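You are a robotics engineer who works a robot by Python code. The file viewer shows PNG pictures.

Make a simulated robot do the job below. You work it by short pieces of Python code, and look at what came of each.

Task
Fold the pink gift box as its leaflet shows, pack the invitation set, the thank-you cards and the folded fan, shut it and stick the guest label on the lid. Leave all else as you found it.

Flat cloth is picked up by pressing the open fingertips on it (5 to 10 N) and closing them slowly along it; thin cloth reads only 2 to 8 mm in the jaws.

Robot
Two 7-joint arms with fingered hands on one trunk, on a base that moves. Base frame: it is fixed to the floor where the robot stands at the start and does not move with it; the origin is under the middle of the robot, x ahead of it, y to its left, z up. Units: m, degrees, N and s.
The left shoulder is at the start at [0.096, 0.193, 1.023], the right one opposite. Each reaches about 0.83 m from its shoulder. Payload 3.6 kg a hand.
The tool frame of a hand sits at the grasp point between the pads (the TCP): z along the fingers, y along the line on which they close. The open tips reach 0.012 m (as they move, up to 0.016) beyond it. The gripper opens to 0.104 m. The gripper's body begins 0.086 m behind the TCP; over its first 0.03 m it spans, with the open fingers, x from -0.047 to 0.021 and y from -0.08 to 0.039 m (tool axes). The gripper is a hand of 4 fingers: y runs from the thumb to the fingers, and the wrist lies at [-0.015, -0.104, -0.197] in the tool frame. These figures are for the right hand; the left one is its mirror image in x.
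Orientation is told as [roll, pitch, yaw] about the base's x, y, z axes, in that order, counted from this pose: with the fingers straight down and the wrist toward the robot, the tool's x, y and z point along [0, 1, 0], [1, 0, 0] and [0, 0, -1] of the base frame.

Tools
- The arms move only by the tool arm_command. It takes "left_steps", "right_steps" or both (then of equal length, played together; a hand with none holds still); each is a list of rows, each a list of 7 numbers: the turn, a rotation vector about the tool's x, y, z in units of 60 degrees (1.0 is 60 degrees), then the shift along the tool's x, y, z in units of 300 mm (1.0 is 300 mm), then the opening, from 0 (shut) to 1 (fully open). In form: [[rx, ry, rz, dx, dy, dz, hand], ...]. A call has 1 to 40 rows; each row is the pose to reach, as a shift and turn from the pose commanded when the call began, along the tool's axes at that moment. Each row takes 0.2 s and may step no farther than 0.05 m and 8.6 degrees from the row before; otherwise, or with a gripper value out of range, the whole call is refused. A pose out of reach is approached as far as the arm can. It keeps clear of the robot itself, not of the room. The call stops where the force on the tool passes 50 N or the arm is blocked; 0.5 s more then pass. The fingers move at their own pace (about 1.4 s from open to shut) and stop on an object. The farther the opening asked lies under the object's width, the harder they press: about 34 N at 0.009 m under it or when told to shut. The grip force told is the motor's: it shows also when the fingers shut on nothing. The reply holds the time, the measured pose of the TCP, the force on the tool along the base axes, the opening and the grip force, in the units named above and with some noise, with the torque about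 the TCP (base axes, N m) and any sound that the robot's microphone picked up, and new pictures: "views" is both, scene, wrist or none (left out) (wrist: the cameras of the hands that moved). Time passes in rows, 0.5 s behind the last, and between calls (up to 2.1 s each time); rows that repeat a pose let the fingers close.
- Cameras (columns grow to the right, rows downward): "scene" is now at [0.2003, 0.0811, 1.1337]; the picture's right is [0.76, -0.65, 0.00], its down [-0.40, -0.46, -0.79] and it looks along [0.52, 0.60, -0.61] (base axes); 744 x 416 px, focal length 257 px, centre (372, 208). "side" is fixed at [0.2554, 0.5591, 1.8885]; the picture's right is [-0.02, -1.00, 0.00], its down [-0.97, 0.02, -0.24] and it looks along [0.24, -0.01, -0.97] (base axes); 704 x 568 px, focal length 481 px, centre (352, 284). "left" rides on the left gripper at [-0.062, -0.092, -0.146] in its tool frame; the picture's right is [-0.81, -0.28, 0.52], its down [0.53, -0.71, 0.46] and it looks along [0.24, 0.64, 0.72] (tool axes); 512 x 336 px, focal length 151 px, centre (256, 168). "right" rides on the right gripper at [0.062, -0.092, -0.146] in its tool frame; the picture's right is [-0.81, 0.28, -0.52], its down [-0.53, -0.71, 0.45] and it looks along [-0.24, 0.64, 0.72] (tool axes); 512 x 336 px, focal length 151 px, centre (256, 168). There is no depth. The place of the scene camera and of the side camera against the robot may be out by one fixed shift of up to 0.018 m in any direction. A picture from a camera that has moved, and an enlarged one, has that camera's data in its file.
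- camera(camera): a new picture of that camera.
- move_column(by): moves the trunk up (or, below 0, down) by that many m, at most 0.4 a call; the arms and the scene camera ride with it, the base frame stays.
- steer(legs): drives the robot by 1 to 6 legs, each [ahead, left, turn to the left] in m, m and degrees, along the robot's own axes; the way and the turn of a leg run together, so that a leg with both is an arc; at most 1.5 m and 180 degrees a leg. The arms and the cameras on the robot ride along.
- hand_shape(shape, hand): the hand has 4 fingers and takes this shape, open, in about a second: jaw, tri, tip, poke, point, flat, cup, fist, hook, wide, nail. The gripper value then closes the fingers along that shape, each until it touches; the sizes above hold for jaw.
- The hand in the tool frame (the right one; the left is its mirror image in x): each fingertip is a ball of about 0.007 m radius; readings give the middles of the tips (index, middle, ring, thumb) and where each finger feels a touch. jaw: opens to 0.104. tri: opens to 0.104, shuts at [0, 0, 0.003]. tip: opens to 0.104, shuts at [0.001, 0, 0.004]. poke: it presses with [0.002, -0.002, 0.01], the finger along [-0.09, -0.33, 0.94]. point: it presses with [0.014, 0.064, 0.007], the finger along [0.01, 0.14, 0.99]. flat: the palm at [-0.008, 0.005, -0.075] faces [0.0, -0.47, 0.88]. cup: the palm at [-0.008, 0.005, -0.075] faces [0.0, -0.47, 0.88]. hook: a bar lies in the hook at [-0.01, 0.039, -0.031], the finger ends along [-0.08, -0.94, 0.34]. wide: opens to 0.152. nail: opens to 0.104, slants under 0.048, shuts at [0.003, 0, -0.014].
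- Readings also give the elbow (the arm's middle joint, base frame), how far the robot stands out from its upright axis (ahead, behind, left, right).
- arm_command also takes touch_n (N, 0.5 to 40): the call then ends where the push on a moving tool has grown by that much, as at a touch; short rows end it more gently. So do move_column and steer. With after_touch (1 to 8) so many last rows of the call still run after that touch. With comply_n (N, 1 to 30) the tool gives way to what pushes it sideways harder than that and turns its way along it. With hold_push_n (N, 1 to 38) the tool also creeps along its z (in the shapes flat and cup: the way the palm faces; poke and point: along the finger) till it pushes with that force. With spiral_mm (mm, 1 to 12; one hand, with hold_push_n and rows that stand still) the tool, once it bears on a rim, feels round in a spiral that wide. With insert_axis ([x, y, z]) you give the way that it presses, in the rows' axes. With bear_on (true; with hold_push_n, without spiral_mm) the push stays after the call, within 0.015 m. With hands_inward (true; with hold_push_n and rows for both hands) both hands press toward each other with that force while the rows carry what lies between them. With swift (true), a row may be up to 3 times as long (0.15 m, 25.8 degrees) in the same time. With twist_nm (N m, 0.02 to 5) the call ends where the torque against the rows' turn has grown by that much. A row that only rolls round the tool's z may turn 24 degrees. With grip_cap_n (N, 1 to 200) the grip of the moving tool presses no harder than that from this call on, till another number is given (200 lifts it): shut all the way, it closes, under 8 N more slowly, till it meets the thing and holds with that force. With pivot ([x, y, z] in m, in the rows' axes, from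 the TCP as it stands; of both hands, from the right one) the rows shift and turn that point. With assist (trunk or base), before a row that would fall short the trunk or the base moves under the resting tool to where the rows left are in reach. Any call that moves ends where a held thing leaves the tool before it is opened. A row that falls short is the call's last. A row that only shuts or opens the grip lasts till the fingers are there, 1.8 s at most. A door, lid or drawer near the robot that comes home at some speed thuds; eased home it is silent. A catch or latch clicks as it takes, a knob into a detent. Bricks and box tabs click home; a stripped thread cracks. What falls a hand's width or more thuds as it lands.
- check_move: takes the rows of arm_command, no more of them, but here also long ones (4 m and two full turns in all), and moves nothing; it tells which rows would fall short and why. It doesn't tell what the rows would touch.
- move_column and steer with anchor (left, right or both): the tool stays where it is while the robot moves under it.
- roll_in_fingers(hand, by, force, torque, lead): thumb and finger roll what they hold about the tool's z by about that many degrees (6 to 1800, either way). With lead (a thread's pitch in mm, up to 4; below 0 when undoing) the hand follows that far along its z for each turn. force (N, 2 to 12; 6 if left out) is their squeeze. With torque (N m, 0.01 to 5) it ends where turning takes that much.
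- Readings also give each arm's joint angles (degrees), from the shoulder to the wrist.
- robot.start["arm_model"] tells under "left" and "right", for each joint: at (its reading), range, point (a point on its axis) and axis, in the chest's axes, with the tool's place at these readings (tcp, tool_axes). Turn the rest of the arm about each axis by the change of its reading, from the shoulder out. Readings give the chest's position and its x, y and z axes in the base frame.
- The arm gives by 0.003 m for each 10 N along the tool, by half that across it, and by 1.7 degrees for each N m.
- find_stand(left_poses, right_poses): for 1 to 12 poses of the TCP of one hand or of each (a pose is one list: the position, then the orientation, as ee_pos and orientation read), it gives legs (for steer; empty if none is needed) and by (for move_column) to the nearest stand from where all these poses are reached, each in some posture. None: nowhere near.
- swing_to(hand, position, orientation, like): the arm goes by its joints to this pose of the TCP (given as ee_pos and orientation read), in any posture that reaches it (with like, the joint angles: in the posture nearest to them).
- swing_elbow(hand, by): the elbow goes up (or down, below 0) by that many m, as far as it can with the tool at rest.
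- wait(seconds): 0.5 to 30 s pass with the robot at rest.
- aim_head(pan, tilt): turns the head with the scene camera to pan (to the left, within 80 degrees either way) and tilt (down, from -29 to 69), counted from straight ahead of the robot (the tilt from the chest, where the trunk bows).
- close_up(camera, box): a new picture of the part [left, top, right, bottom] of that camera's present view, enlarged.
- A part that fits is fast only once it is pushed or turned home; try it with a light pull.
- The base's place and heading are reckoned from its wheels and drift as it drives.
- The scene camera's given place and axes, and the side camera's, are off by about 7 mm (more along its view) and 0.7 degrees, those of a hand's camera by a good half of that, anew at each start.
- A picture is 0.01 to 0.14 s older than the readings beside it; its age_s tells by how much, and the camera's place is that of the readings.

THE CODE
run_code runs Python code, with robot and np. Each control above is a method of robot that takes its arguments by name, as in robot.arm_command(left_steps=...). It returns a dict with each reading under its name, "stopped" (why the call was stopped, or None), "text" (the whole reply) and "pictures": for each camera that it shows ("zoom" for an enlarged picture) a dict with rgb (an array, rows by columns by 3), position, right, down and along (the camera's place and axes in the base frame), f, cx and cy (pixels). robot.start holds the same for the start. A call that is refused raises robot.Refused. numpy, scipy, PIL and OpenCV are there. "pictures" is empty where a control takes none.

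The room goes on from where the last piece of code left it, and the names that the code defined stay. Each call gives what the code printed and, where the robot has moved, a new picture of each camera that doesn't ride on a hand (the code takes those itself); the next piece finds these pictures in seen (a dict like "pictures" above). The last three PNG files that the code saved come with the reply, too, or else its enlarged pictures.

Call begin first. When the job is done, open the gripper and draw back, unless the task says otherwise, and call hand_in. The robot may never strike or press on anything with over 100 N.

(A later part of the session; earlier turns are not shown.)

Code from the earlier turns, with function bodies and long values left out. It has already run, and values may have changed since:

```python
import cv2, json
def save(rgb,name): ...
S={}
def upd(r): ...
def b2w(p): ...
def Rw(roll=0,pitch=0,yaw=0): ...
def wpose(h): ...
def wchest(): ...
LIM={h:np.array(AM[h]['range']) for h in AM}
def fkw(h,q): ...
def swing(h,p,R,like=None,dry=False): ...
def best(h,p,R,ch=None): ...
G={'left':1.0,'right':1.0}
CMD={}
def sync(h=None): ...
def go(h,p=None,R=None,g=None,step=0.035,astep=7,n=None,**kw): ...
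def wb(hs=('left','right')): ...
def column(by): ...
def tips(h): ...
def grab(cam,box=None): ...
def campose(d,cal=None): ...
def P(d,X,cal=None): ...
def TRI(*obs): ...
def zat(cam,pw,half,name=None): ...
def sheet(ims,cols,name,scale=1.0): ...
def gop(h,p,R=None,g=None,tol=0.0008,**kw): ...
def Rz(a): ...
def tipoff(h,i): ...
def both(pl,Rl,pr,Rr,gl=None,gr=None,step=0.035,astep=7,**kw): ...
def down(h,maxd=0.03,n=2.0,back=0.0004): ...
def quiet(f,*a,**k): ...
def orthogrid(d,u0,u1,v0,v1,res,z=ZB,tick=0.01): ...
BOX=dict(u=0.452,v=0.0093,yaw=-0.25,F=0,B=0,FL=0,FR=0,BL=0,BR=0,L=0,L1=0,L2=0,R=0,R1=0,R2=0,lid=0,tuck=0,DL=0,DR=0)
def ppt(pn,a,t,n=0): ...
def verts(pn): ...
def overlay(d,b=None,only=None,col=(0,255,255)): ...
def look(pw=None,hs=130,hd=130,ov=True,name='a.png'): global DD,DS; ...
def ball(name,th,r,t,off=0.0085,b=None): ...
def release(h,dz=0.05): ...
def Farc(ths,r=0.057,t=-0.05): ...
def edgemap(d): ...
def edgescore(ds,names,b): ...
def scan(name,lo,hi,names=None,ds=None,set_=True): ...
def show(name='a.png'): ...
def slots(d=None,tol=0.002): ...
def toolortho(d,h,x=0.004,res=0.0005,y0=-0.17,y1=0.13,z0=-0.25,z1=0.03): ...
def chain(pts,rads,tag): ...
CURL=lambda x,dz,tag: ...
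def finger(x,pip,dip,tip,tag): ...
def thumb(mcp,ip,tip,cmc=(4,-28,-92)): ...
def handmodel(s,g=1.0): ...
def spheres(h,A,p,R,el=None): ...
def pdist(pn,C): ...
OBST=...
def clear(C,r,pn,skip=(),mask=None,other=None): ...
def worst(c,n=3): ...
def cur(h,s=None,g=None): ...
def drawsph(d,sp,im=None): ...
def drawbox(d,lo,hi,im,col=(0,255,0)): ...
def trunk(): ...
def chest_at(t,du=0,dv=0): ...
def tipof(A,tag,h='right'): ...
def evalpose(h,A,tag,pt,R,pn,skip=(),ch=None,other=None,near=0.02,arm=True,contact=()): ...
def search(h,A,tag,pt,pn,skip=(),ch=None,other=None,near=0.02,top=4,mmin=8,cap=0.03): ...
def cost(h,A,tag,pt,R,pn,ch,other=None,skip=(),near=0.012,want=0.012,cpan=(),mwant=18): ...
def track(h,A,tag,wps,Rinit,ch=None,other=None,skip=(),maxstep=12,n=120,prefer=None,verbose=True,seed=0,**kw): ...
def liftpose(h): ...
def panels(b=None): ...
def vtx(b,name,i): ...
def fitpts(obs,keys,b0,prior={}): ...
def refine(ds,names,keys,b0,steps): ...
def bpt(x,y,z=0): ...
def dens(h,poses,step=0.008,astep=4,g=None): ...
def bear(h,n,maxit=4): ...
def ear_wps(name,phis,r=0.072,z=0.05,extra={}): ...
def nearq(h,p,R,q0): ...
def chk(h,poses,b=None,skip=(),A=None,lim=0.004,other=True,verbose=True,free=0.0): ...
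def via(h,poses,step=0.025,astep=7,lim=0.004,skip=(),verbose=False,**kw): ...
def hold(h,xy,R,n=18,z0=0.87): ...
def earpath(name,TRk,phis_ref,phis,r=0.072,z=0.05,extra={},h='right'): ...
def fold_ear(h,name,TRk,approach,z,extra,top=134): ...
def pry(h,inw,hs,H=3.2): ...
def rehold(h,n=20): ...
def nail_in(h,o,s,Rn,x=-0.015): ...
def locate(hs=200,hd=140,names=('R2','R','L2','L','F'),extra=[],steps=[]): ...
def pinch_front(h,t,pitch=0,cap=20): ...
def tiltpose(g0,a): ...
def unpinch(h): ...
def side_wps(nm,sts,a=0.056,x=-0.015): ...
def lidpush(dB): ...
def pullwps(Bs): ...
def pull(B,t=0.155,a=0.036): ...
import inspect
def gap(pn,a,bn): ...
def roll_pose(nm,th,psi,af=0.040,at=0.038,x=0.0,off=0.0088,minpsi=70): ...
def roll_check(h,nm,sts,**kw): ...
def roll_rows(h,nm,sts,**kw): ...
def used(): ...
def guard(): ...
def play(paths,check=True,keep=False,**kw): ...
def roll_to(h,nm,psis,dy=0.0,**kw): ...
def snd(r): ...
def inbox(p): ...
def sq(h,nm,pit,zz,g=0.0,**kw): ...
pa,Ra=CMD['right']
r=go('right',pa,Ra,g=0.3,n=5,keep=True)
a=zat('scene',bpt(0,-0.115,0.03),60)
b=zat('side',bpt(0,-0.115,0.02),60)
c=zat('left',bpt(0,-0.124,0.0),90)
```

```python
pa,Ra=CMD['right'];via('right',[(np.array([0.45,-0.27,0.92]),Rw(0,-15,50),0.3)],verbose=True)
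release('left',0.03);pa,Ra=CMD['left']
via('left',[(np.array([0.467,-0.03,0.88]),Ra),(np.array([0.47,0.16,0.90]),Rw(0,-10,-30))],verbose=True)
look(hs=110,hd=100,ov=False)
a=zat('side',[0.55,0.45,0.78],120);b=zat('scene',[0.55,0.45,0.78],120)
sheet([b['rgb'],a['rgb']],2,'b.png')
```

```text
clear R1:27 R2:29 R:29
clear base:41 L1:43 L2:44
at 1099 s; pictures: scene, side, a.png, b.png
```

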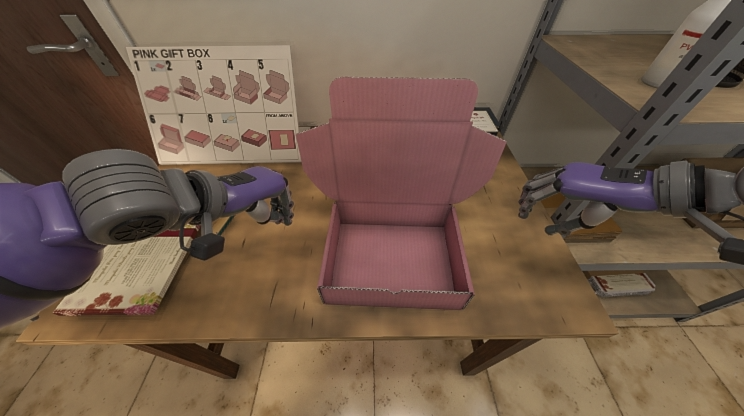

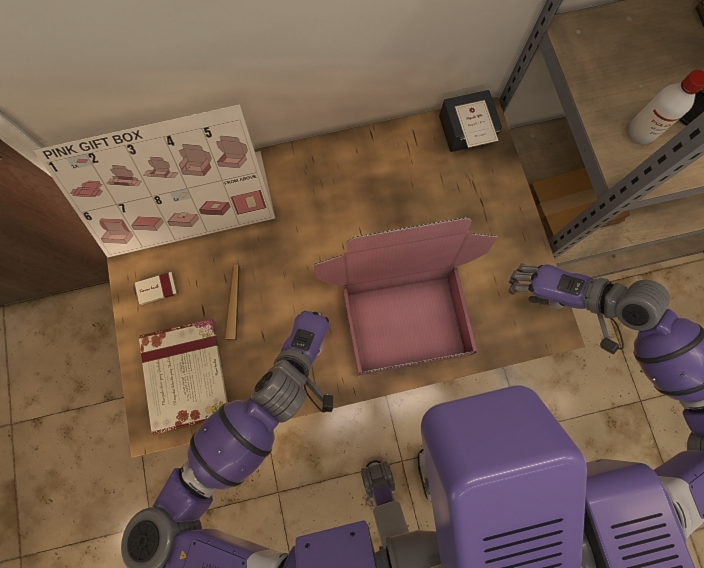

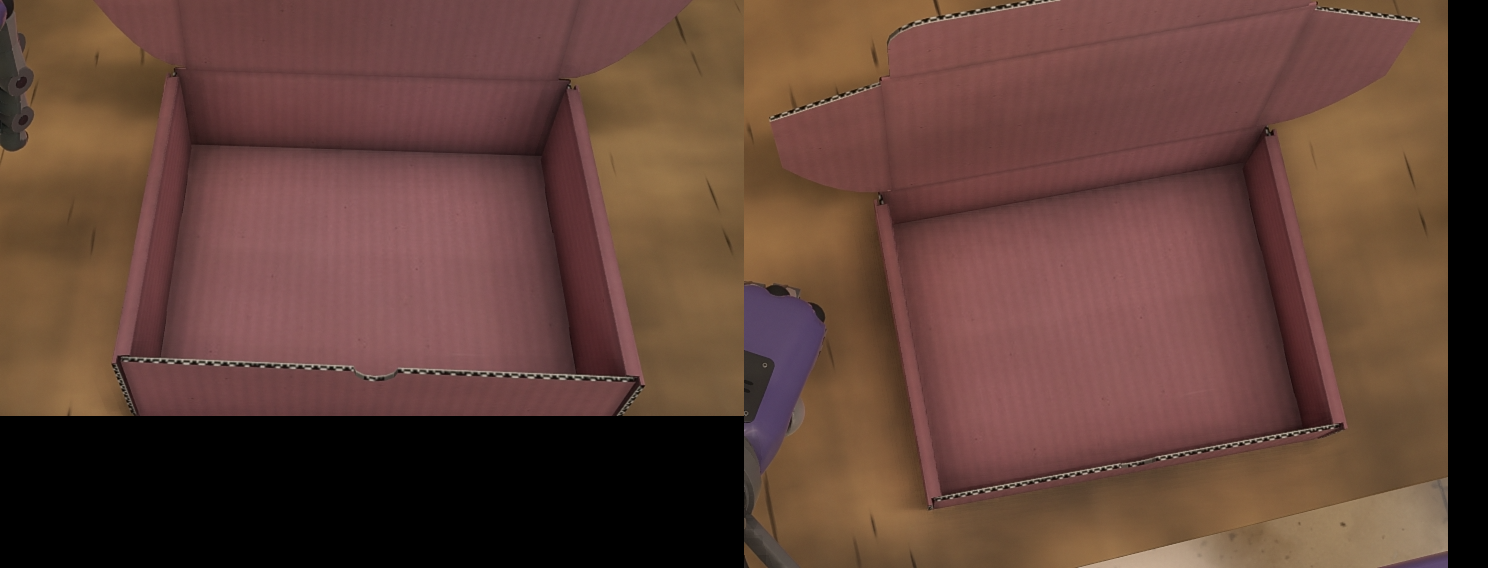

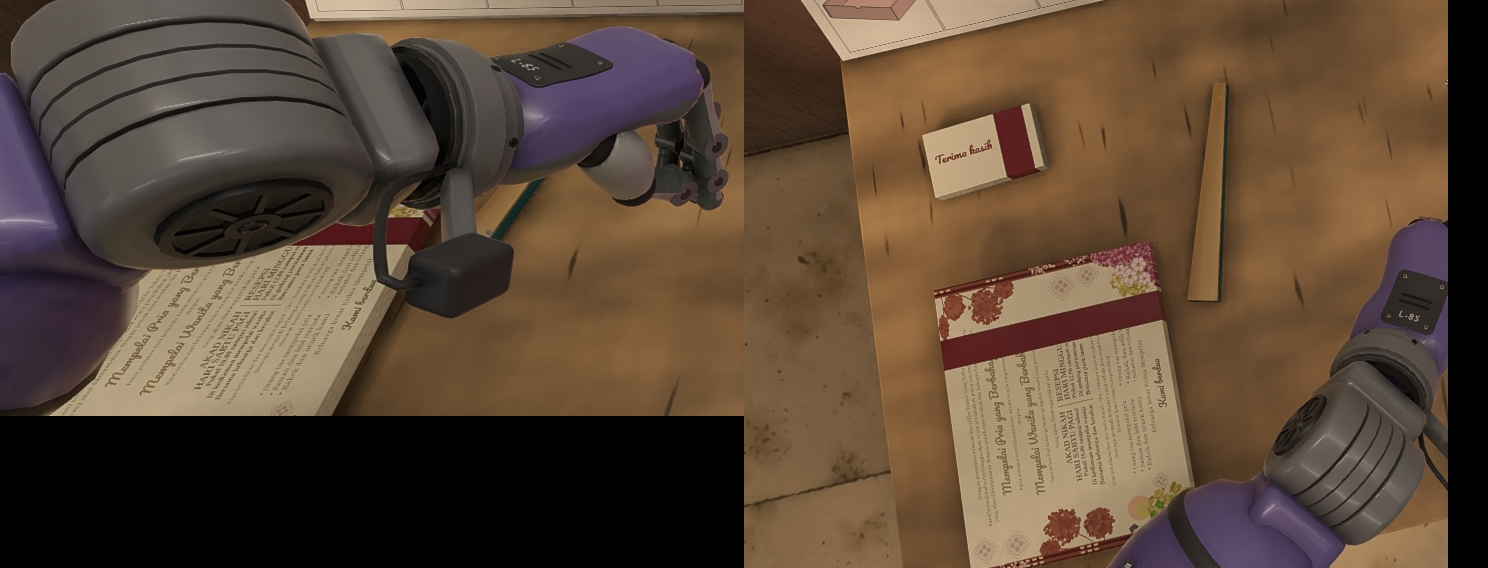

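```python
print(OBST)
via('left',[(np.array([0.43,0.16,0.90]),Rw(0,-10,-30)),(np.array([0.36,0.27,0.84]),Rw(0,-20,40))],verbose=True) if False else None
for o in [(0,-20,0),(0,-30,20),(0,-40,30)]:
    for pp in [(0.40,0.72,0.93),(0.36,0.70,0.90),(0.45,0.75,0.95)]:
        q,m,el=best('left',np.array(pp),Rw(*o));print(o,pp,None if q is None else (round(m),q.round(),el.round(2)))
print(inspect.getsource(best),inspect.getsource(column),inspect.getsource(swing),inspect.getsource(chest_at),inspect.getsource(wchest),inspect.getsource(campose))
```

```text
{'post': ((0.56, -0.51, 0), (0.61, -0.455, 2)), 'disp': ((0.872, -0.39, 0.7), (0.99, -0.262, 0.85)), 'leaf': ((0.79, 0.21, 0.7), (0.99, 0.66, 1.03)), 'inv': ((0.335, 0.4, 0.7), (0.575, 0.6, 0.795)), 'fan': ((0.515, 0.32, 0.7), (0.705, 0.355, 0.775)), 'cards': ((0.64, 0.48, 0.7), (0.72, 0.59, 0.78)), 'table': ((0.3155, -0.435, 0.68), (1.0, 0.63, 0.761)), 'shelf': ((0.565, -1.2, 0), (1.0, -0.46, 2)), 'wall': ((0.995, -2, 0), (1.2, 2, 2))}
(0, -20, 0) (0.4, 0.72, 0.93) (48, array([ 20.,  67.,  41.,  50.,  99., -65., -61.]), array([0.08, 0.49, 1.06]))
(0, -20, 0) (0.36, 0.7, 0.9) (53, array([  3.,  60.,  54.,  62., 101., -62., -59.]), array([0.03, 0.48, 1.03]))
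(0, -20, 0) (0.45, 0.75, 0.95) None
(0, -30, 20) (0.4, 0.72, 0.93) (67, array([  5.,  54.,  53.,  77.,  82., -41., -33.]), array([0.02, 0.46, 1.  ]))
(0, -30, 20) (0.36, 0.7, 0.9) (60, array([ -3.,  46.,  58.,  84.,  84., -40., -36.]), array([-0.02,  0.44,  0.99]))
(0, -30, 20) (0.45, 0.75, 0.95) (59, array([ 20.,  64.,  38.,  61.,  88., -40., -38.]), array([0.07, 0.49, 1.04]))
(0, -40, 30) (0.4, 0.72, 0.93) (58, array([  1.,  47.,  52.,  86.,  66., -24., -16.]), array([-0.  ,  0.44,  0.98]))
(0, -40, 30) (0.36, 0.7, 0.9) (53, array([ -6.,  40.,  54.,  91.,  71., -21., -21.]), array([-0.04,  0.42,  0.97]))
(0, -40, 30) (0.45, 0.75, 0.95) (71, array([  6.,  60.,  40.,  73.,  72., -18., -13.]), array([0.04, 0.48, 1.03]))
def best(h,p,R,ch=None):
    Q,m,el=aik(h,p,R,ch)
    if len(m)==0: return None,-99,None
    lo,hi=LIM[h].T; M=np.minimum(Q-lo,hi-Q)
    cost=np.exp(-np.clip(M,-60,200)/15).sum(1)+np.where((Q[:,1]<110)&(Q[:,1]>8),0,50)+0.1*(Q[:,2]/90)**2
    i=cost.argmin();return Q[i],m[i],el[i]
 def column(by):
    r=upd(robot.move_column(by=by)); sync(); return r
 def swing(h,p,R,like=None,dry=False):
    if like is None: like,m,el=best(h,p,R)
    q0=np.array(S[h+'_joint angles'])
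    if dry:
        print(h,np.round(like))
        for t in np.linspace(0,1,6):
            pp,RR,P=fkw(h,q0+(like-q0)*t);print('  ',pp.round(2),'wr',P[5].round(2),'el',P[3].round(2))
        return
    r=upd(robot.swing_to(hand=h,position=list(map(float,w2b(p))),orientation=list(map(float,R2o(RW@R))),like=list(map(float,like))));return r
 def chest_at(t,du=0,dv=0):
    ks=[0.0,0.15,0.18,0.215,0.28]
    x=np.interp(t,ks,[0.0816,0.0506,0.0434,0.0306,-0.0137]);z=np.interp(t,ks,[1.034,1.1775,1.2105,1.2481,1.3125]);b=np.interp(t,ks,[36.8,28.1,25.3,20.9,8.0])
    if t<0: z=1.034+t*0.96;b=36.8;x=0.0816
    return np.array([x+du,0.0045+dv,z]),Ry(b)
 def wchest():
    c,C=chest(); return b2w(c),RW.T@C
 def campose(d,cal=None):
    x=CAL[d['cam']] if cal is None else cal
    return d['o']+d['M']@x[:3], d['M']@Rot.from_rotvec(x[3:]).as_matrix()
at 1099 s; pictures: none, as the robot has not moved
```

```python
via('left',[(np.array([0.48,0.30,0.93]),Rw(0,-25,-10)),(np.array([0.42,0.70,0.93]),Rw(0,-30,20))],step=0.04,verbose=True)
upd(robot.aim_head(pan=50,tilt=35))
IS=zat('scene',[0.46,0.5,0.78],110);ID=zat('side',[0.46,0.5,0.78],75);IL=grab('left')
sheet([IS['rgb'],ID['rgb'],IL['rgb']],2,'a.png')
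```

```text
clear DL:84 L:110 L1:110
at 1104 s; pictures: scene, side, a.png
```

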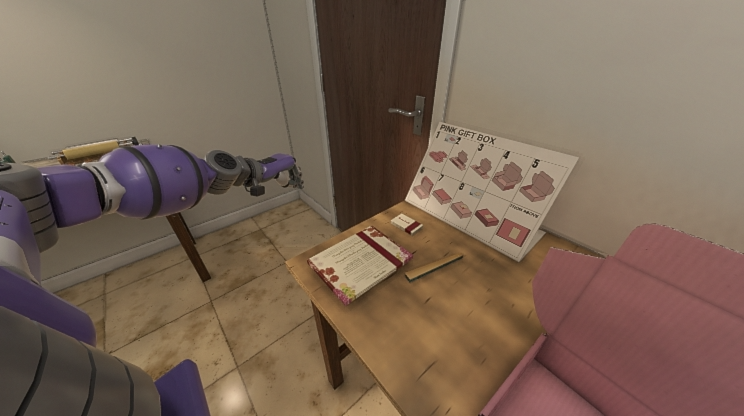

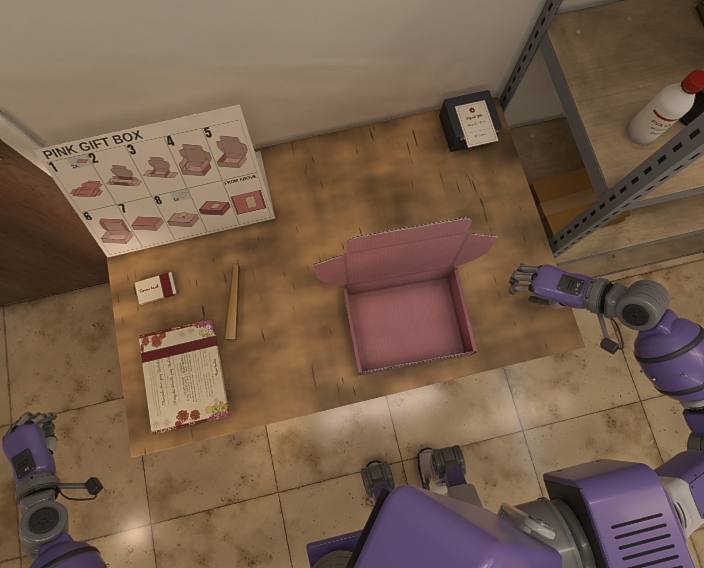

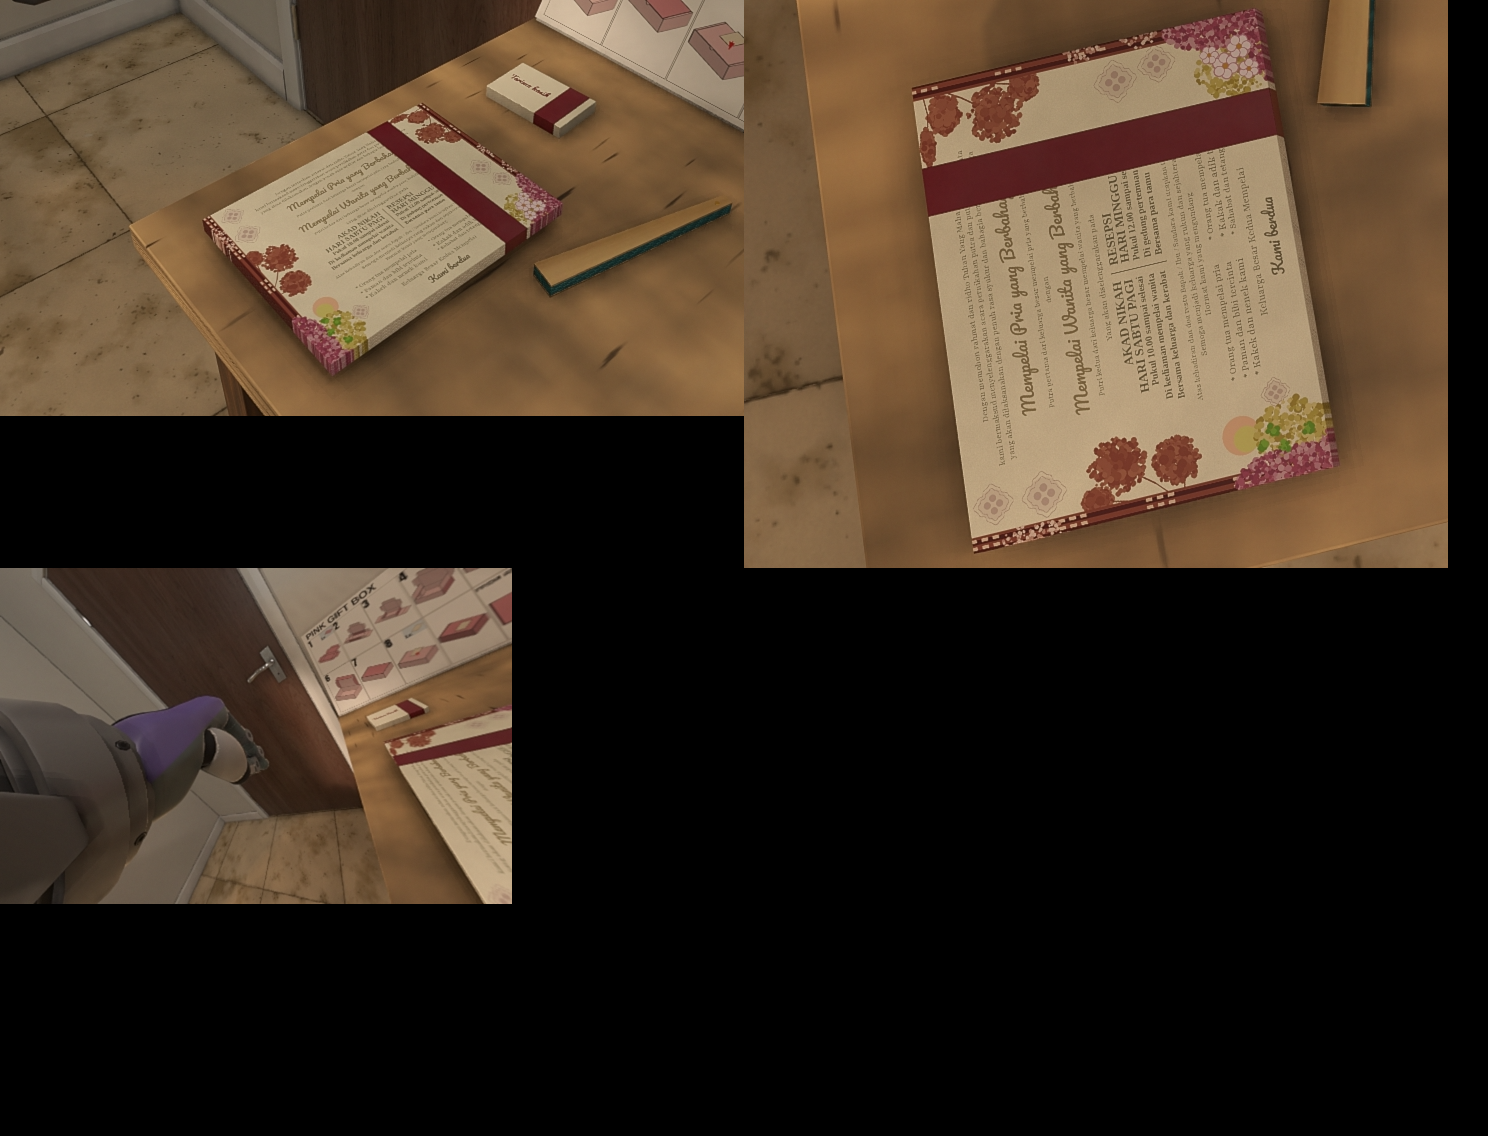

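```python
for nm,a,b in [('FL',(203,219),(973-744,552)),('FR',(331,357),(1329-744,467)),('BR',(562,202),(1260-744,9)),('BL',(421,102),(912-744,88)),('FRb',(333,377),(1340-744,466))]:
    print(nm,TRI((IS,*a),(ID,*b)))
# low view from the front-left
Rl=Rw(0,-60,-30)
for pp in [(0.33,0.62,0.83),(0.30,0.66,0.82)]:
    q,m,el=best('left',np.array(pp),Rl);print(m,q)
pc=np.array([0.36,0.70,0.83]);Rl=Rw(0,-62,0)
via('left',[(pc,Rl)],verbose=True,lim=0.02)
IL=grab('left');print(campose(IL)[0]);IL2=zat('left',[0.42,0.58,0.77],90)
sheet([cv2.resize(IL['rgb'],None,fx=1.5,fy=1.5),cv2.resize(IL2['rgb'],None,fx=1.5,fy=1.5)],2,'a.png')
```

```text
FL (array([0.3493, 0.5738, 0.7879]), array([0.0014, 0.0014]))
FR (array([0.3495, 0.4029, 0.7929]), array([0.001, 0.001]))
BR (array([0.5733, 0.4006, 0.7909]), array([0.0017, 0.0017]))
BL (array([0.574 , 0.5743, 0.7885]), array([0.0015, 0.0015]))
FRb (array([0.3495, 0.403 , 0.7713]), array([0.0009, 0.0009]))
-99 None
-99 None
clear table:85 inv:95 cards:274
CHECK: left hand would fall short: row 6 (row 6: the arm is stretched; short by 0.01 m and 3.0 degrees; the last pose is in reach with the trunk moved by -0.15 m; with assist the robot looks for a place from which the rows are in reach)
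left fingertips at the last pose, as now bent (base frame): [[0.173, 1.133, 0.828], [0.17, 1.15, 0.83], [0.165, 1.165, 0.833], [0.17, 1.141, 0.831]]
Traceback (most recent call last):
  File "code128", line 8, in <module>
    via('left',[(pc,Rl)],verbose=True,lim=0.02)
    ~~~^^^^^^^^^^^^^^^^^^^^^^^^^^^^^^^^^^^^^^^^
  File "code63", line 16, in via
    path=dens(h,poses,step,astep);chk(h,path,lim=lim,skip=skip,verbose=verbose);return play({h:path},**kw)
                                                                                       ~~~~^^^^^^^^^^^^^^^
  File "code106", line 11, in play
    guard(); return _play0(paths,check=check,keep=keep,**kw)
                    ~~~~~~^^^^^^^^^^^^^^^^^^^^^^^^^^^^^^^^^^
  File "code16", line 31, in play
    if 'fall short' in t: print('CHECK:',t); raise RuntimeError('would fall short')
                                             ^^^^^^^^^^^^^^^^^^^^^^^^^^^^^^^^^^^^^^
RuntimeError: would fall short
at 1104 s; pictures: scene, side
```

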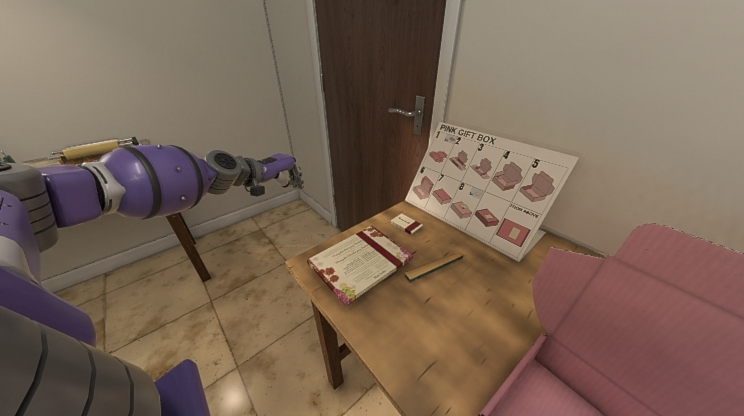

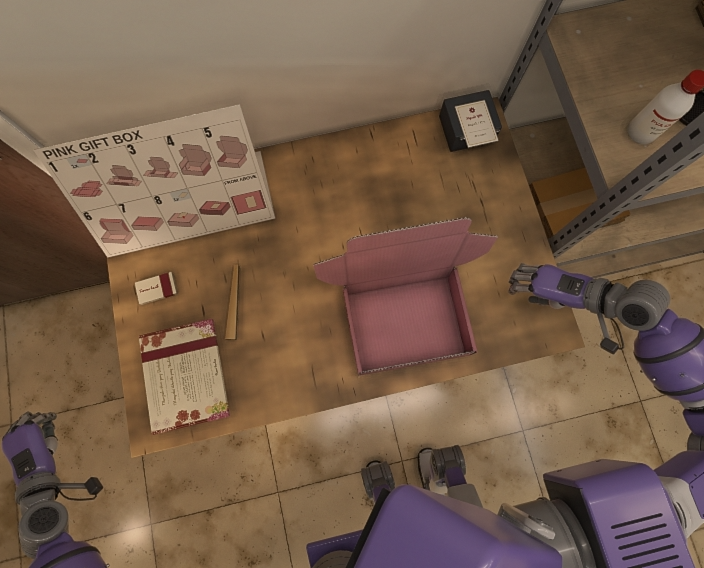

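```python
print(trunk(),wchest())
def info(h,p,R,ch):
    q,m,el=best(h,np.array(p),R,ch);return '-' if q is None else '%d %s el%s'%(m,q.round().astype(int),el.round(2))
for t in (0.146,0.05,-0.05,-0.15):
  for du,dv in ((0,0),(-0.12,0),(-0.12,0.15)):
    ch=chest_at(t,du,dv);print('trunk',t,du,dv)
    for nm,fl in (('under',0),('ontop',180)):
        print('   ',nm,'pick',info('left',[0.31,0.488,0.78],Rw(0,-85,0)@Rz(fl),ch),'| place',info('left',[0.465,0.0,0.87],Rw(0,-58,-92)@Rz(fl),ch))
```

```text
0.14500000000000002 (array([0.0519, 0.0051, 1.1727]), array([[ 0.8787,  0.0014,  0.4773],
       [-0.0011,  1.    , -0.0007],
       [-0.4773,  0.    ,  0.8787]]))
trunk 0.146 0 0
    under pick 29 [ 3 28 18 53 12 86 30] el[-0.02  0.35  0.91] | place 52 [ 61  33 -49  78 -35  63  79] el[0.23 0.35 0.94]
    ontop pick 32 [ -2 101 -54 112 -71 -46 -18] el[0.1  0.51 1.19] | place 37 [ 98  38 -83 106 -98  70 -26] el[0.32 0.37 1.08]
trunk 0.146 -0.12 0
    under pick 33 [23 32  5 41 15 81 27] el[-0.04  0.37  0.9 ] | place -
    ontop pick 40 [ -23   75    8  103   -5  -11 -100] el[-0.09  0.5   1.09] | place 40 [100  24 -77  71 -92  75 -49] el[0.23 0.3  1.08]
trunk 0.146 -0.12 0.15
    under pick 44 [ 11  29 -12  72  32  71  -2] el[-0.1   0.49  0.89] | place -
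    ontop pick 21 [   7   70  -27  123  -11  -40 -100] el[-0.07  0.64  1.04] | place 23 [104   0 -84  52 -90  70 -44] el[0.25 0.32 1.09]
trunk 0.05 0 0
    under pick 43 [-12  31  25  84  23  72  26] el[-0.08  0.37  0.87] | place 46 [ 68  40 -44  97 -37  54  94] el[0.25 0.38 0.87]
    ontop pick 18 [ -21   22   55  126 -105   51  -31] el[-0.13  0.34  0.9 ] | place 29 [113  40 -79 114 -89  78 -20] el[0.34 0.38 1.03]
trunk 0.05 -0.12 0
    under pick 50 [ 6 41 11 77 31 64 18] el[-0.12  0.4   0.85] | place 45 [ 88  26 -53  58 -31  70  86] el[0.21 0.31 0.91]
    ontop pick 25 [ -10   44   39  118 -120   45   -6] el[-0.16  0.43  0.9 ] | place 35 [117  29 -80  81 -84  79 -41] el[0.25 0.32 1.04]
trunk 0.05 -0.12 0.15
    under pick 43 [  2  37  -4 100  42  59 -11] el[-0.14  0.53  0.84] | place 32 [ 94  10 -65  52 -26  56  81] el[0.24 0.37 0.92]
    ontop pick 4 [ 12  98 -30 140 -13 -48 -74] el[0.   0.66 1.09] | place 27 [120   5 -84  64 -85  76 -34] el[0.28 0.34 1.05]
trunk -0.05 0 0
    under pick 39 [-19  26  42 104  21  58  34] el[-0.12  0.35  0.8 ] | place 36 [ 82  47 -47 108 -33  46 105] el[0.28 0.41 0.83]
    ontop pick 9 [-21  25  73 135 -96  63 -22] el[-0.13  0.35  0.82] | place 30 [128  40 -74 114 -77  84 -16] el[0.36 0.37 0.99]
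trunk -0.05 -0.12 0
    under pick 44 [-5 42 27 99 35 50 18] el[-0.15  0.41  0.79] | place 52 [ 96  31 -51  73 -32  62 100] el[0.23 0.34 0.85]
    ontop pick 16 [ -12   47   57  127 -111   57    0] el[-0.16  0.44  0.84] | place 30 [133  29 -83  82 -73  84 -38] el[0.26 0.32 1.01]
trunk -0.05 -0.12 0.15
    under pick 22 [ -8  43   8 121  55  50 -21] el[-0.16  0.56  0.79] | place 38 [102  15 -62  67 -31  48  97] el[0.26 0.4  0.86]
    ontop pick -7 [ 68 109 -64 152  13 -43 -91] el[-0.05  0.65  1.05] | place 27 [133   5 -82  65 -77  82 -31] el[0.29 0.34 1.01]
trunk -0.15 0 0
    under pick 25 [-17  20  59 118   9  43  54] el[-0.12  0.33  0.7 ] | place 33 [100  50 -54 110 -27  41 114] el[0.3  0.42 0.8 ]
    ontop pick 7 [-20  33  91 136 -86  76 -11] el[-0.11  0.39  0.75] | place 23 [140  36 -71 105 -66  92 -16] el[0.36 0.36 0.95]
trunk -0.15 -0.12 0
    under pick 30 [ -5  36  45 113  24  31  33] el[-0.17  0.4   0.69] | place 54 [106  32 -51  75 -32  60 111] el[0.24 0.35 0.8 ]
    ontop pick 15 [ -13   55   74  129 -101   70    5] el[-0.14  0.47  0.77] | place 21 [142  25 -80  73 -67  94 -39] el[0.26 0.3  0.96]
trunk -0.15 -0.12 0.15
    under pick 6 [-10  36  26 137  63  29 -24] el[-0.18  0.54  0.69] | place 38 [111  15 -60  70 -35  46 110] el[0.28 0.41 0.81]
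    ontop pick -9 [  -2   64   57  154 -118   79   41] el[-0.08  0.64  0.78] | place 23 [142   0 -78  53 -72  92 -34] el[0.28 0.32 0.97]
at 1104 s; pictures: none, as the robot has not moved
```

```python
via('right',[(np.array([0.46,-0.29,0.95]),Rw(0,-20,40),0.3)])
r=upd(robot.move_column(by=-0.08,anchor='both'));sync();print(r['stopped'],trunk());wb()
OBST['inv']=((0.348,0.40,0.7),(0.575,0.576,0.792))
via('left',[(np.array([0.32,0.62,0.87]),Rw(0,-50,10)),(np.array([0.28,0.55,0.795]),Rw(0,-62,-10))],verbose=True,lim=0.015)
IL=grab('left');print(campose(IL)[0]);IL2=zat('left',[0.36,0.488,0.77],100)
sheet([cv2.resize(IL['rgb'],None,fx=1.4,fy=1.4),cv2.resize(IL2['rgb'],None,fx=1.4,fy=1.4)],2,'a.png')
```

```text
None 0.065
left [0.4192 0.7035 0.9317] [ -0.1 -30.1  19.9] F [0.  0.5 0.3] w 0.0 34.2 J [108 111 -89  84 -50  13 144]
right [ 0.4612 -0.2914  0.9501] [ -0.  -20.   40.2] F [0.1 0.8 0.2] w 0.0305 0.0 J [ 21  71  29 122  98 -58 -19]
clear table:37 inv:49 cards:278
[0.0992 0.523  0.7821]
at 1109 s; pictures: scene, side, a.png
```

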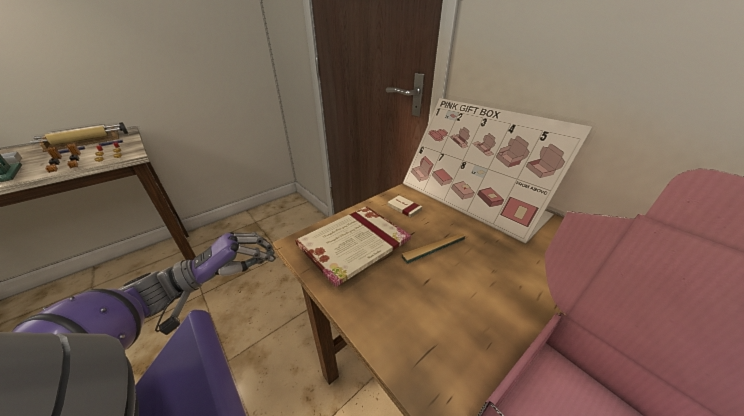

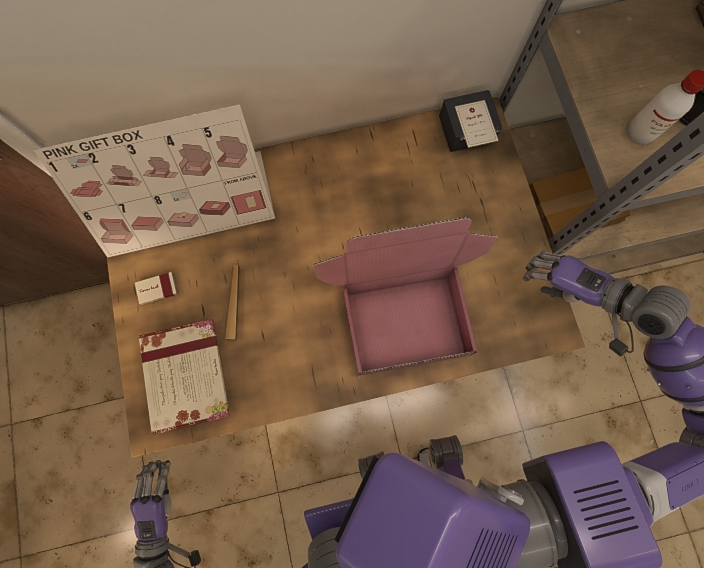

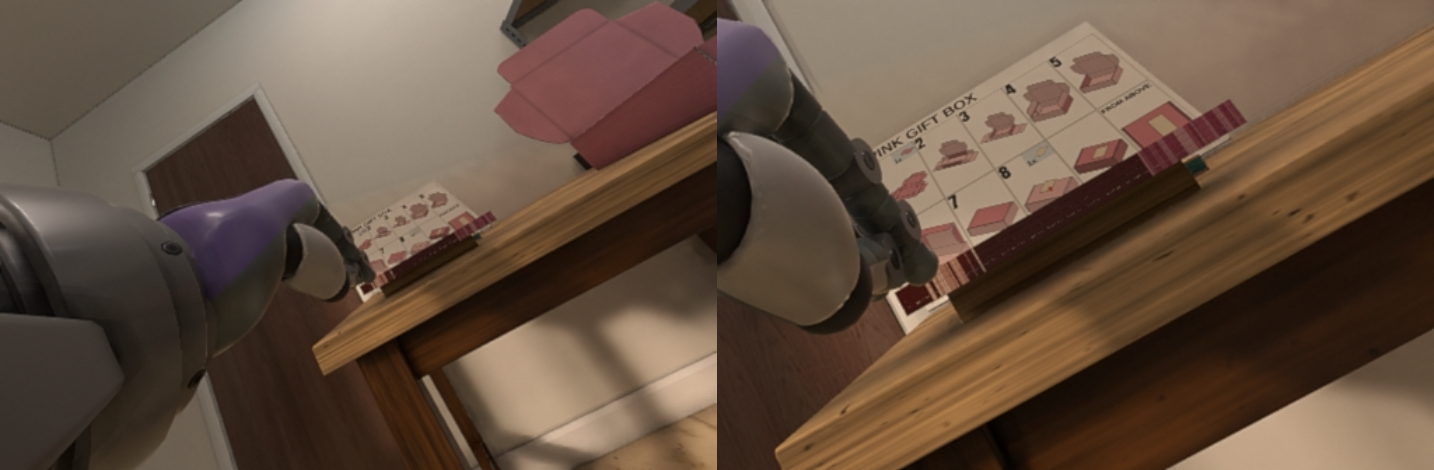

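```python
def rectify(d,o,ea,eb,na,nb,res=0.0003,tick=0.01):
    A,B_=np.meshgrid(np.arange(0,na,res),np.arange(nb,0,-res))
    X=np.array(o)+A[...,None]*np.array(ea)+B_[...,None]*np.array(eb);q=P(d,X).astype(np.float32)
    im=cv2.remap(d['rgb'],q[...,0],q[...,1],cv2.INTER_CUBIC);im=(255*(im/255.)**0.65).astype(np.uint8)
    for a in np.arange(0,na,tick):
        x=int(a/res);big=round(a/tick)%5==0;cv2.line(im,(x,0),(x,12 if big else 6),(255,255,0),1)
        if big: cv2.putText(im,'%.2f'%(np.array(o)@np.abs(ea)+a*np.sum(ea)),(x,26),0,0.4,(255,255,0),1)
    for b in np.arange(0,nb,tick):
        y=int((nb-b)/res);cv2.line(im,(0,y),(8,y),(255,255,0),1);cv2.putText(im,'%.2f'%(np.array(o)@np.abs(eb)+b*np.sum(eb)),(10,y+4),0,0.35,(255,255,0),1)
    return im
ILa=zat('left',[0.35,0.488,0.78],70)
ima=rectify(ILa,[0.3495,0.62,0.74],[0,-1,0],[0,0,1],0.27,0.08)
# camera beside the left edge of the table
for pp,o in [((0.60,0.74,0.80),(0,-60,0)),((0.58,0.72,0.80),(0,-60,10)),((0.55,0.74,0.80),(0,-60,0))]:
    print(info('left',pp,Rw(*o),None))
save(ima,'a.png')
```

```text
-
-
-
at 1109 s; pictures: a.png
```

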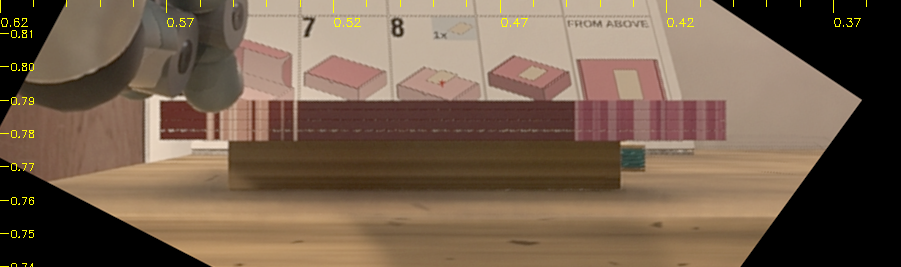

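```python
via('left',[(np.array([0.28,0.46,0.80]),Rw(0,-62,-10))],lim=0.015)
ILb=zat('left',[0.35,0.488,0.78],75);print(campose(ILb)[0],campose(ILa)[0])
imb=rectify(ILb,[0.3495,0.62,0.74],[0,-1,0],[0,0,1],0.27,0.08)
sheet([ima,imb],1,'a.png')
A=handmodel('jaw',0.35);print((A[:,:4]*1000).round()[A[:,4]>=3], A[:,4])
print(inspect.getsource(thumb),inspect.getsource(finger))
```

```text
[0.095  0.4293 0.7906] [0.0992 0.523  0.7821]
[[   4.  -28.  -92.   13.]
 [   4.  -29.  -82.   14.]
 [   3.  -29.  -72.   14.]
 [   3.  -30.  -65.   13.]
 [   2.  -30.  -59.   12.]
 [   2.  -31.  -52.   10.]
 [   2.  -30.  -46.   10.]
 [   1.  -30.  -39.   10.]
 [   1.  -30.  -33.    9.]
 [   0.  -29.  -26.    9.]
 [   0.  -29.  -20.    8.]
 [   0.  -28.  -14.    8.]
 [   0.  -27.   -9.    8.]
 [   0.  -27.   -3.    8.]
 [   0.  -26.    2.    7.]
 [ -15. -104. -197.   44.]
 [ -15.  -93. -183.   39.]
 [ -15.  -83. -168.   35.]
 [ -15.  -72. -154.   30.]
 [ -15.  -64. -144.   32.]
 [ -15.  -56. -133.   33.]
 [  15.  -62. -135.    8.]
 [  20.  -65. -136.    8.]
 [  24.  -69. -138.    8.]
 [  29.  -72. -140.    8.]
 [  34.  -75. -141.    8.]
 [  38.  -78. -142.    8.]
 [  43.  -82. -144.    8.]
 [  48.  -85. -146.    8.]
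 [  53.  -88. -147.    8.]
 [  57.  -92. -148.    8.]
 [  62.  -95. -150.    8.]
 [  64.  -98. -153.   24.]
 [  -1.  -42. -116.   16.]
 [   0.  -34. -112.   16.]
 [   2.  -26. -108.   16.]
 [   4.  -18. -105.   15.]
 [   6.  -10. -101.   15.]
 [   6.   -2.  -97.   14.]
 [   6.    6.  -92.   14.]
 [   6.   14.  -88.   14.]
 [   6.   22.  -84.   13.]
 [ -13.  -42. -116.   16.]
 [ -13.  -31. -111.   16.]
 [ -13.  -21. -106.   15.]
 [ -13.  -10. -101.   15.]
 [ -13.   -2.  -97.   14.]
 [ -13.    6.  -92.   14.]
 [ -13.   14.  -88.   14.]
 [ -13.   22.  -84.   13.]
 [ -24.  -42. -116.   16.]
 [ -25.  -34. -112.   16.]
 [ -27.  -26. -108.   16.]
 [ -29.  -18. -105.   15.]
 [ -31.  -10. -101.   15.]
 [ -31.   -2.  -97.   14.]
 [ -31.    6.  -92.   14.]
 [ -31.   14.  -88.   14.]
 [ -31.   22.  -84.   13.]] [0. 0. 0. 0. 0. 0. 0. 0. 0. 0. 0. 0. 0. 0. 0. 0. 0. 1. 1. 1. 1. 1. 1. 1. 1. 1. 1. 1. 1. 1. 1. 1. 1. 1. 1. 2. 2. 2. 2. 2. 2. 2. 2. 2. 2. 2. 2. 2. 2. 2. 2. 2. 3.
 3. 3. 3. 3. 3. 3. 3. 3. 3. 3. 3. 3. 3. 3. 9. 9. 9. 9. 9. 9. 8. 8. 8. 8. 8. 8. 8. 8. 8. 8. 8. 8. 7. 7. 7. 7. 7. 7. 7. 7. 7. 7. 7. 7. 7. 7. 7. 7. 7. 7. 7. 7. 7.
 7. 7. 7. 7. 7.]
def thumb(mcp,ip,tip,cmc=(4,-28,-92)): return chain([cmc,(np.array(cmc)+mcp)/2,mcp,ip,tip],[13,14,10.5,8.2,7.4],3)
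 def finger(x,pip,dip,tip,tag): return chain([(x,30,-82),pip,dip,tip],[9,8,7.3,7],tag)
at 1111 s; pictures: scene, side, a.png
```

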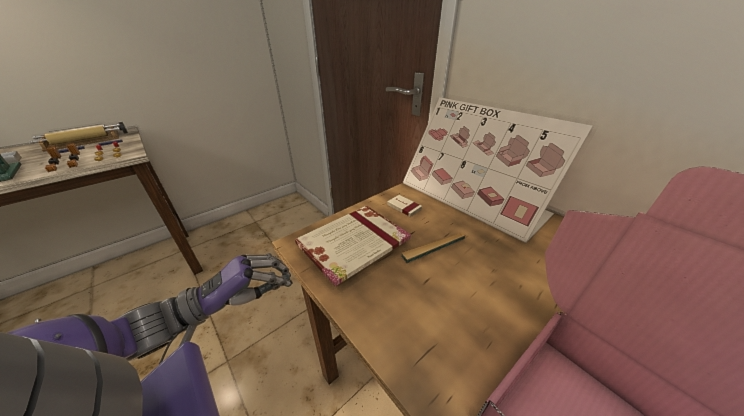

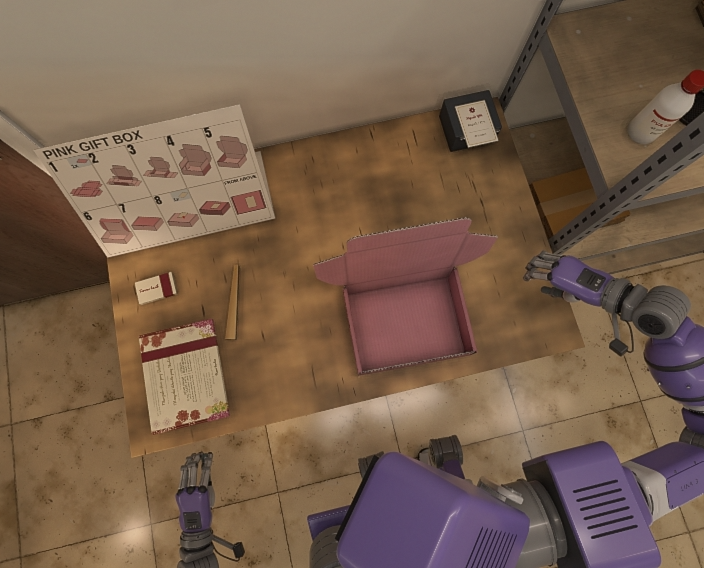

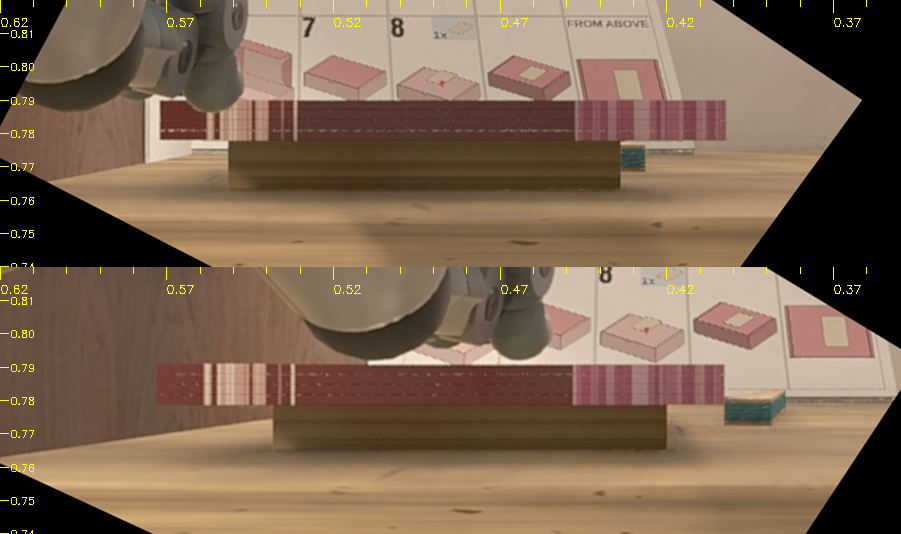

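```python
OBST.pop('inv',None)
OBST['plate']=((0.3495,0.4025,0.7785),(0.574,0.5725,0.7905));OBST['bat1']=((0.392,0.418,0.7),(0.41,0.556,0.7785));OBST['bat2']=((0.51,0.418,0.7),(0.535,0.556,0.7785))
Rk=Rw(0,-78,0);gk=0.30
go('left',g=gk,n=4)
tho=np.array(S['left_fingertips'][3]);print(S['left_fingertips'])
def thpose(u,z,R=Rk,v=0.4865): return np.array([u,v,z])-R@tho
via('left',[(thpose(0.30,0.785),Rk),(thpose(0.325,0.776),Rk)],lim=0.002,verbose=True)
gop('left',thpose(0.338,0.7705),Rk,step=0.004,touch_n=3);wb(['left']);print(tips('left'))
for u in (0.36,0.37,0.379):
    C,r,tg=spheres('left',handmodel('jaw',gk),thpose(u,0.7705),Rk);print(u,worst(clear(C,r,{}),4))
a=zat('left',[0.345,0.488,0.775],80);b=zat('scene',[0.35,0.488,0.78],50)
sheet([a['rgb'],b['rgb']],2,'a.png')
```

```text
[[-0.0064, 0.0233, 0.004], [0.0105, 0.0215, 0.0047], [0.0263, 0.0234, 0.0003], [-0.0004, -0.0239, 0.0034]]
clear table:8 plate:18 bat1:60
CHECK: left hand would fall short: row 2, 3, 4, 5 (row 2: joint 2, 3 at its end (1 is at the shoulder); short by 0.005 m and 3.0 degrees; another posture of the arm reaches the last pose; with assist the robot looks for a place from which the rows are in reach)
left fingertips at the last pose, as now bent (base frame): [[0.191, 0.919, 0.823], [0.187, 0.936, 0.822], [0.18, 0.951, 0.824], [0.179, 0.923, 0.777]]
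Traceback (most recent call last):
  File "code133", line 7, in <module>
    via('left',[(thpose(0.30,0.785),Rk),(thpose(0.325,0.776),Rk)],lim=0.002,verbose=True)
    ~~~^^^^^^^^^^^^^^^^^^^^^^^^^^^^^^^^^^^^^^^^^^^^^^^^^^^^^^^^^^^^^^^^^^^^^^^^^^^^^^^^^^
  File "code63", line 16, in via
    path=dens(h,poses,step,astep);chk(h,path,lim=lim,skip=skip,verbose=verbose);return play({h:path},**kw)
                                                                                       ~~~~^^^^^^^^^^^^^^^
  File "code106", line 11, in play
    guard(); return _play0(paths,check=check,keep=keep,**kw)
                    ~~~~~~^^^^^^^^^^^^^^^^^^^^^^^^^^^^^^^^^^
  File "code16", line 31, in play
    if 'fall short' in t: print('CHECK:',t); raise RuntimeError('would fall short')
                                             ^^^^^^^^^^^^^^^^^^^^^^^^^^^^^^^^^^^^^^
RuntimeError: would fall short
at 1112 s; pictures: scene, side
```

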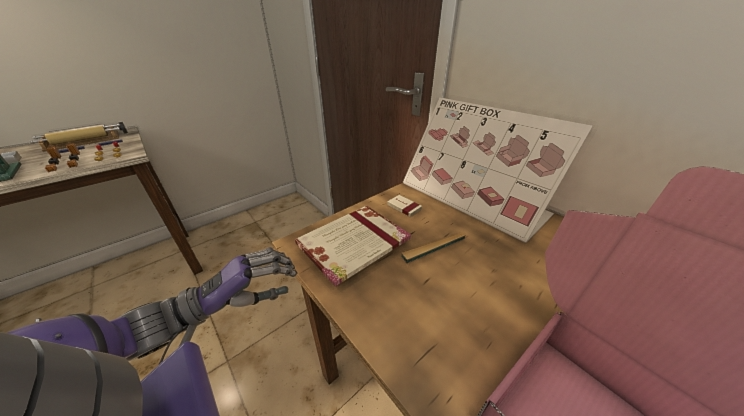

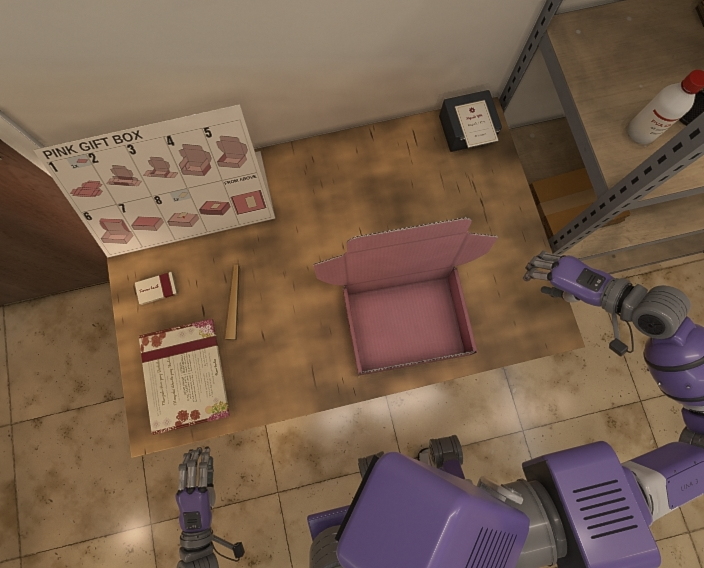

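```python
wb(['left']);print(b2w(S['left_elbow']),LIM['left'].T)
pt=thpose(0.28,0.79);print(pt,info('left',pt,Rk,None),info('left',thpose(0.379,0.7705),Rk,None),info('left',wpose('left')[0],wpose('left')[1],None))
swing('left',pt,Rk,dry=True)
```

```text
left [0.2788 0.4582 0.7995] [ -0.7 -61.6  -9.3] F [ 0.2 -0.6 -0.5] w 0.0304 0.0 J [ 146  147 -143  102   11   53   40]
[-0.1371  0.3825  0.9644] [[ -66.  -23. -147.    2. -164. -115. -172.]
 [ 170.  147.  147.  144.  164.  115.  172.]]
[0.2816 0.4869 0.8141] 45 [-20  25  36  95  15  62  34] el[-0.13  0.35  0.9 ] 55 [-9 39 20 88 29 57 20] el[-0.06  0.4   0.89] 40 [-25  25  43 102  -7  52  55] el[-0.14  0.35  0.92]
left [-20.  25.  36.  95.  15.  62.  34.]
   [0.28 0.46 0.8 ] wr [0.06 0.51 0.8 ] el [-0.14  0.38  0.96]
   [0.35 0.49 0.91] wr [0.17 0.6  0.97] el [-0.06  0.48  1.1 ]
   [0.46 0.35 0.92] wr [0.34 0.53 0.98] el [0.08 0.51 1.1 ]
   [0.48 0.23 0.91] wr [0.39 0.44 0.89] el [0.13 0.49 0.99]
   [0.46 0.29 0.87] wr [0.31 0.43 0.78] el [0.04 0.44 0.88]
   [0.28 0.49 0.81] wr [0.07 0.5  0.75] el [-0.13  0.35  0.9 ]
at 1112 s; pictures: none, as the robot has not moved
```

```python
def swing_ok(h,p,R,like=None,lim=0.03,do=True):
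    if like is None: like,m,el=best(h,p,R)
    qa=np.array(S[h+'_joint angles']);w={};A=handmodel(S[h+'_shape'],G[h]);o=cur('left' if h=='right' else 'right')
    for t in np.linspace(0,1,25):
        pp,RR,PP=fkw(h,qa+(like-qa)*t);C,r,tg=spheres(h,A,pp,RR,PP[3])
        for k,v in clear(C,r,panels(),(),None,o).items(): w[k]=min(w.get(k,9),v)
    print('swing',np.round(like),worst(w,4))
    if min(w.values())<lim: raise RuntimeError('swing too close')
    if do: r=swing(h,p,R,like);sync(h);wb([h]);return r
via('left',[(np.array([0.30,0.55,0.93]),Rw(0,-55,0))],lim=0.015)
wb(['left'])
swing_ok('left',np.array([0.33,0.55,0.95]),Rw(0,-65,0))
```

```text
left [0.3017 0.549  0.9332] [ -0.2 -55.1  -0.2] F [-0.2 -0.8 -1. ] w 0.0304 0.1 J [ 119  139 -115  111   36   39   41]
swing [-13.  28.  66. 109. -31.  38.  93.] DL:94 plate:125 table:137 lid:147
left [0.3304 0.5501 0.9508] [  0.4 -65.1  -0.3] F [ 1.2  0.9 -0.2] w 0.0304 0.0 J [-30  35  62 109   5  34  64]
at 1122 s; pictures: scene, side
```

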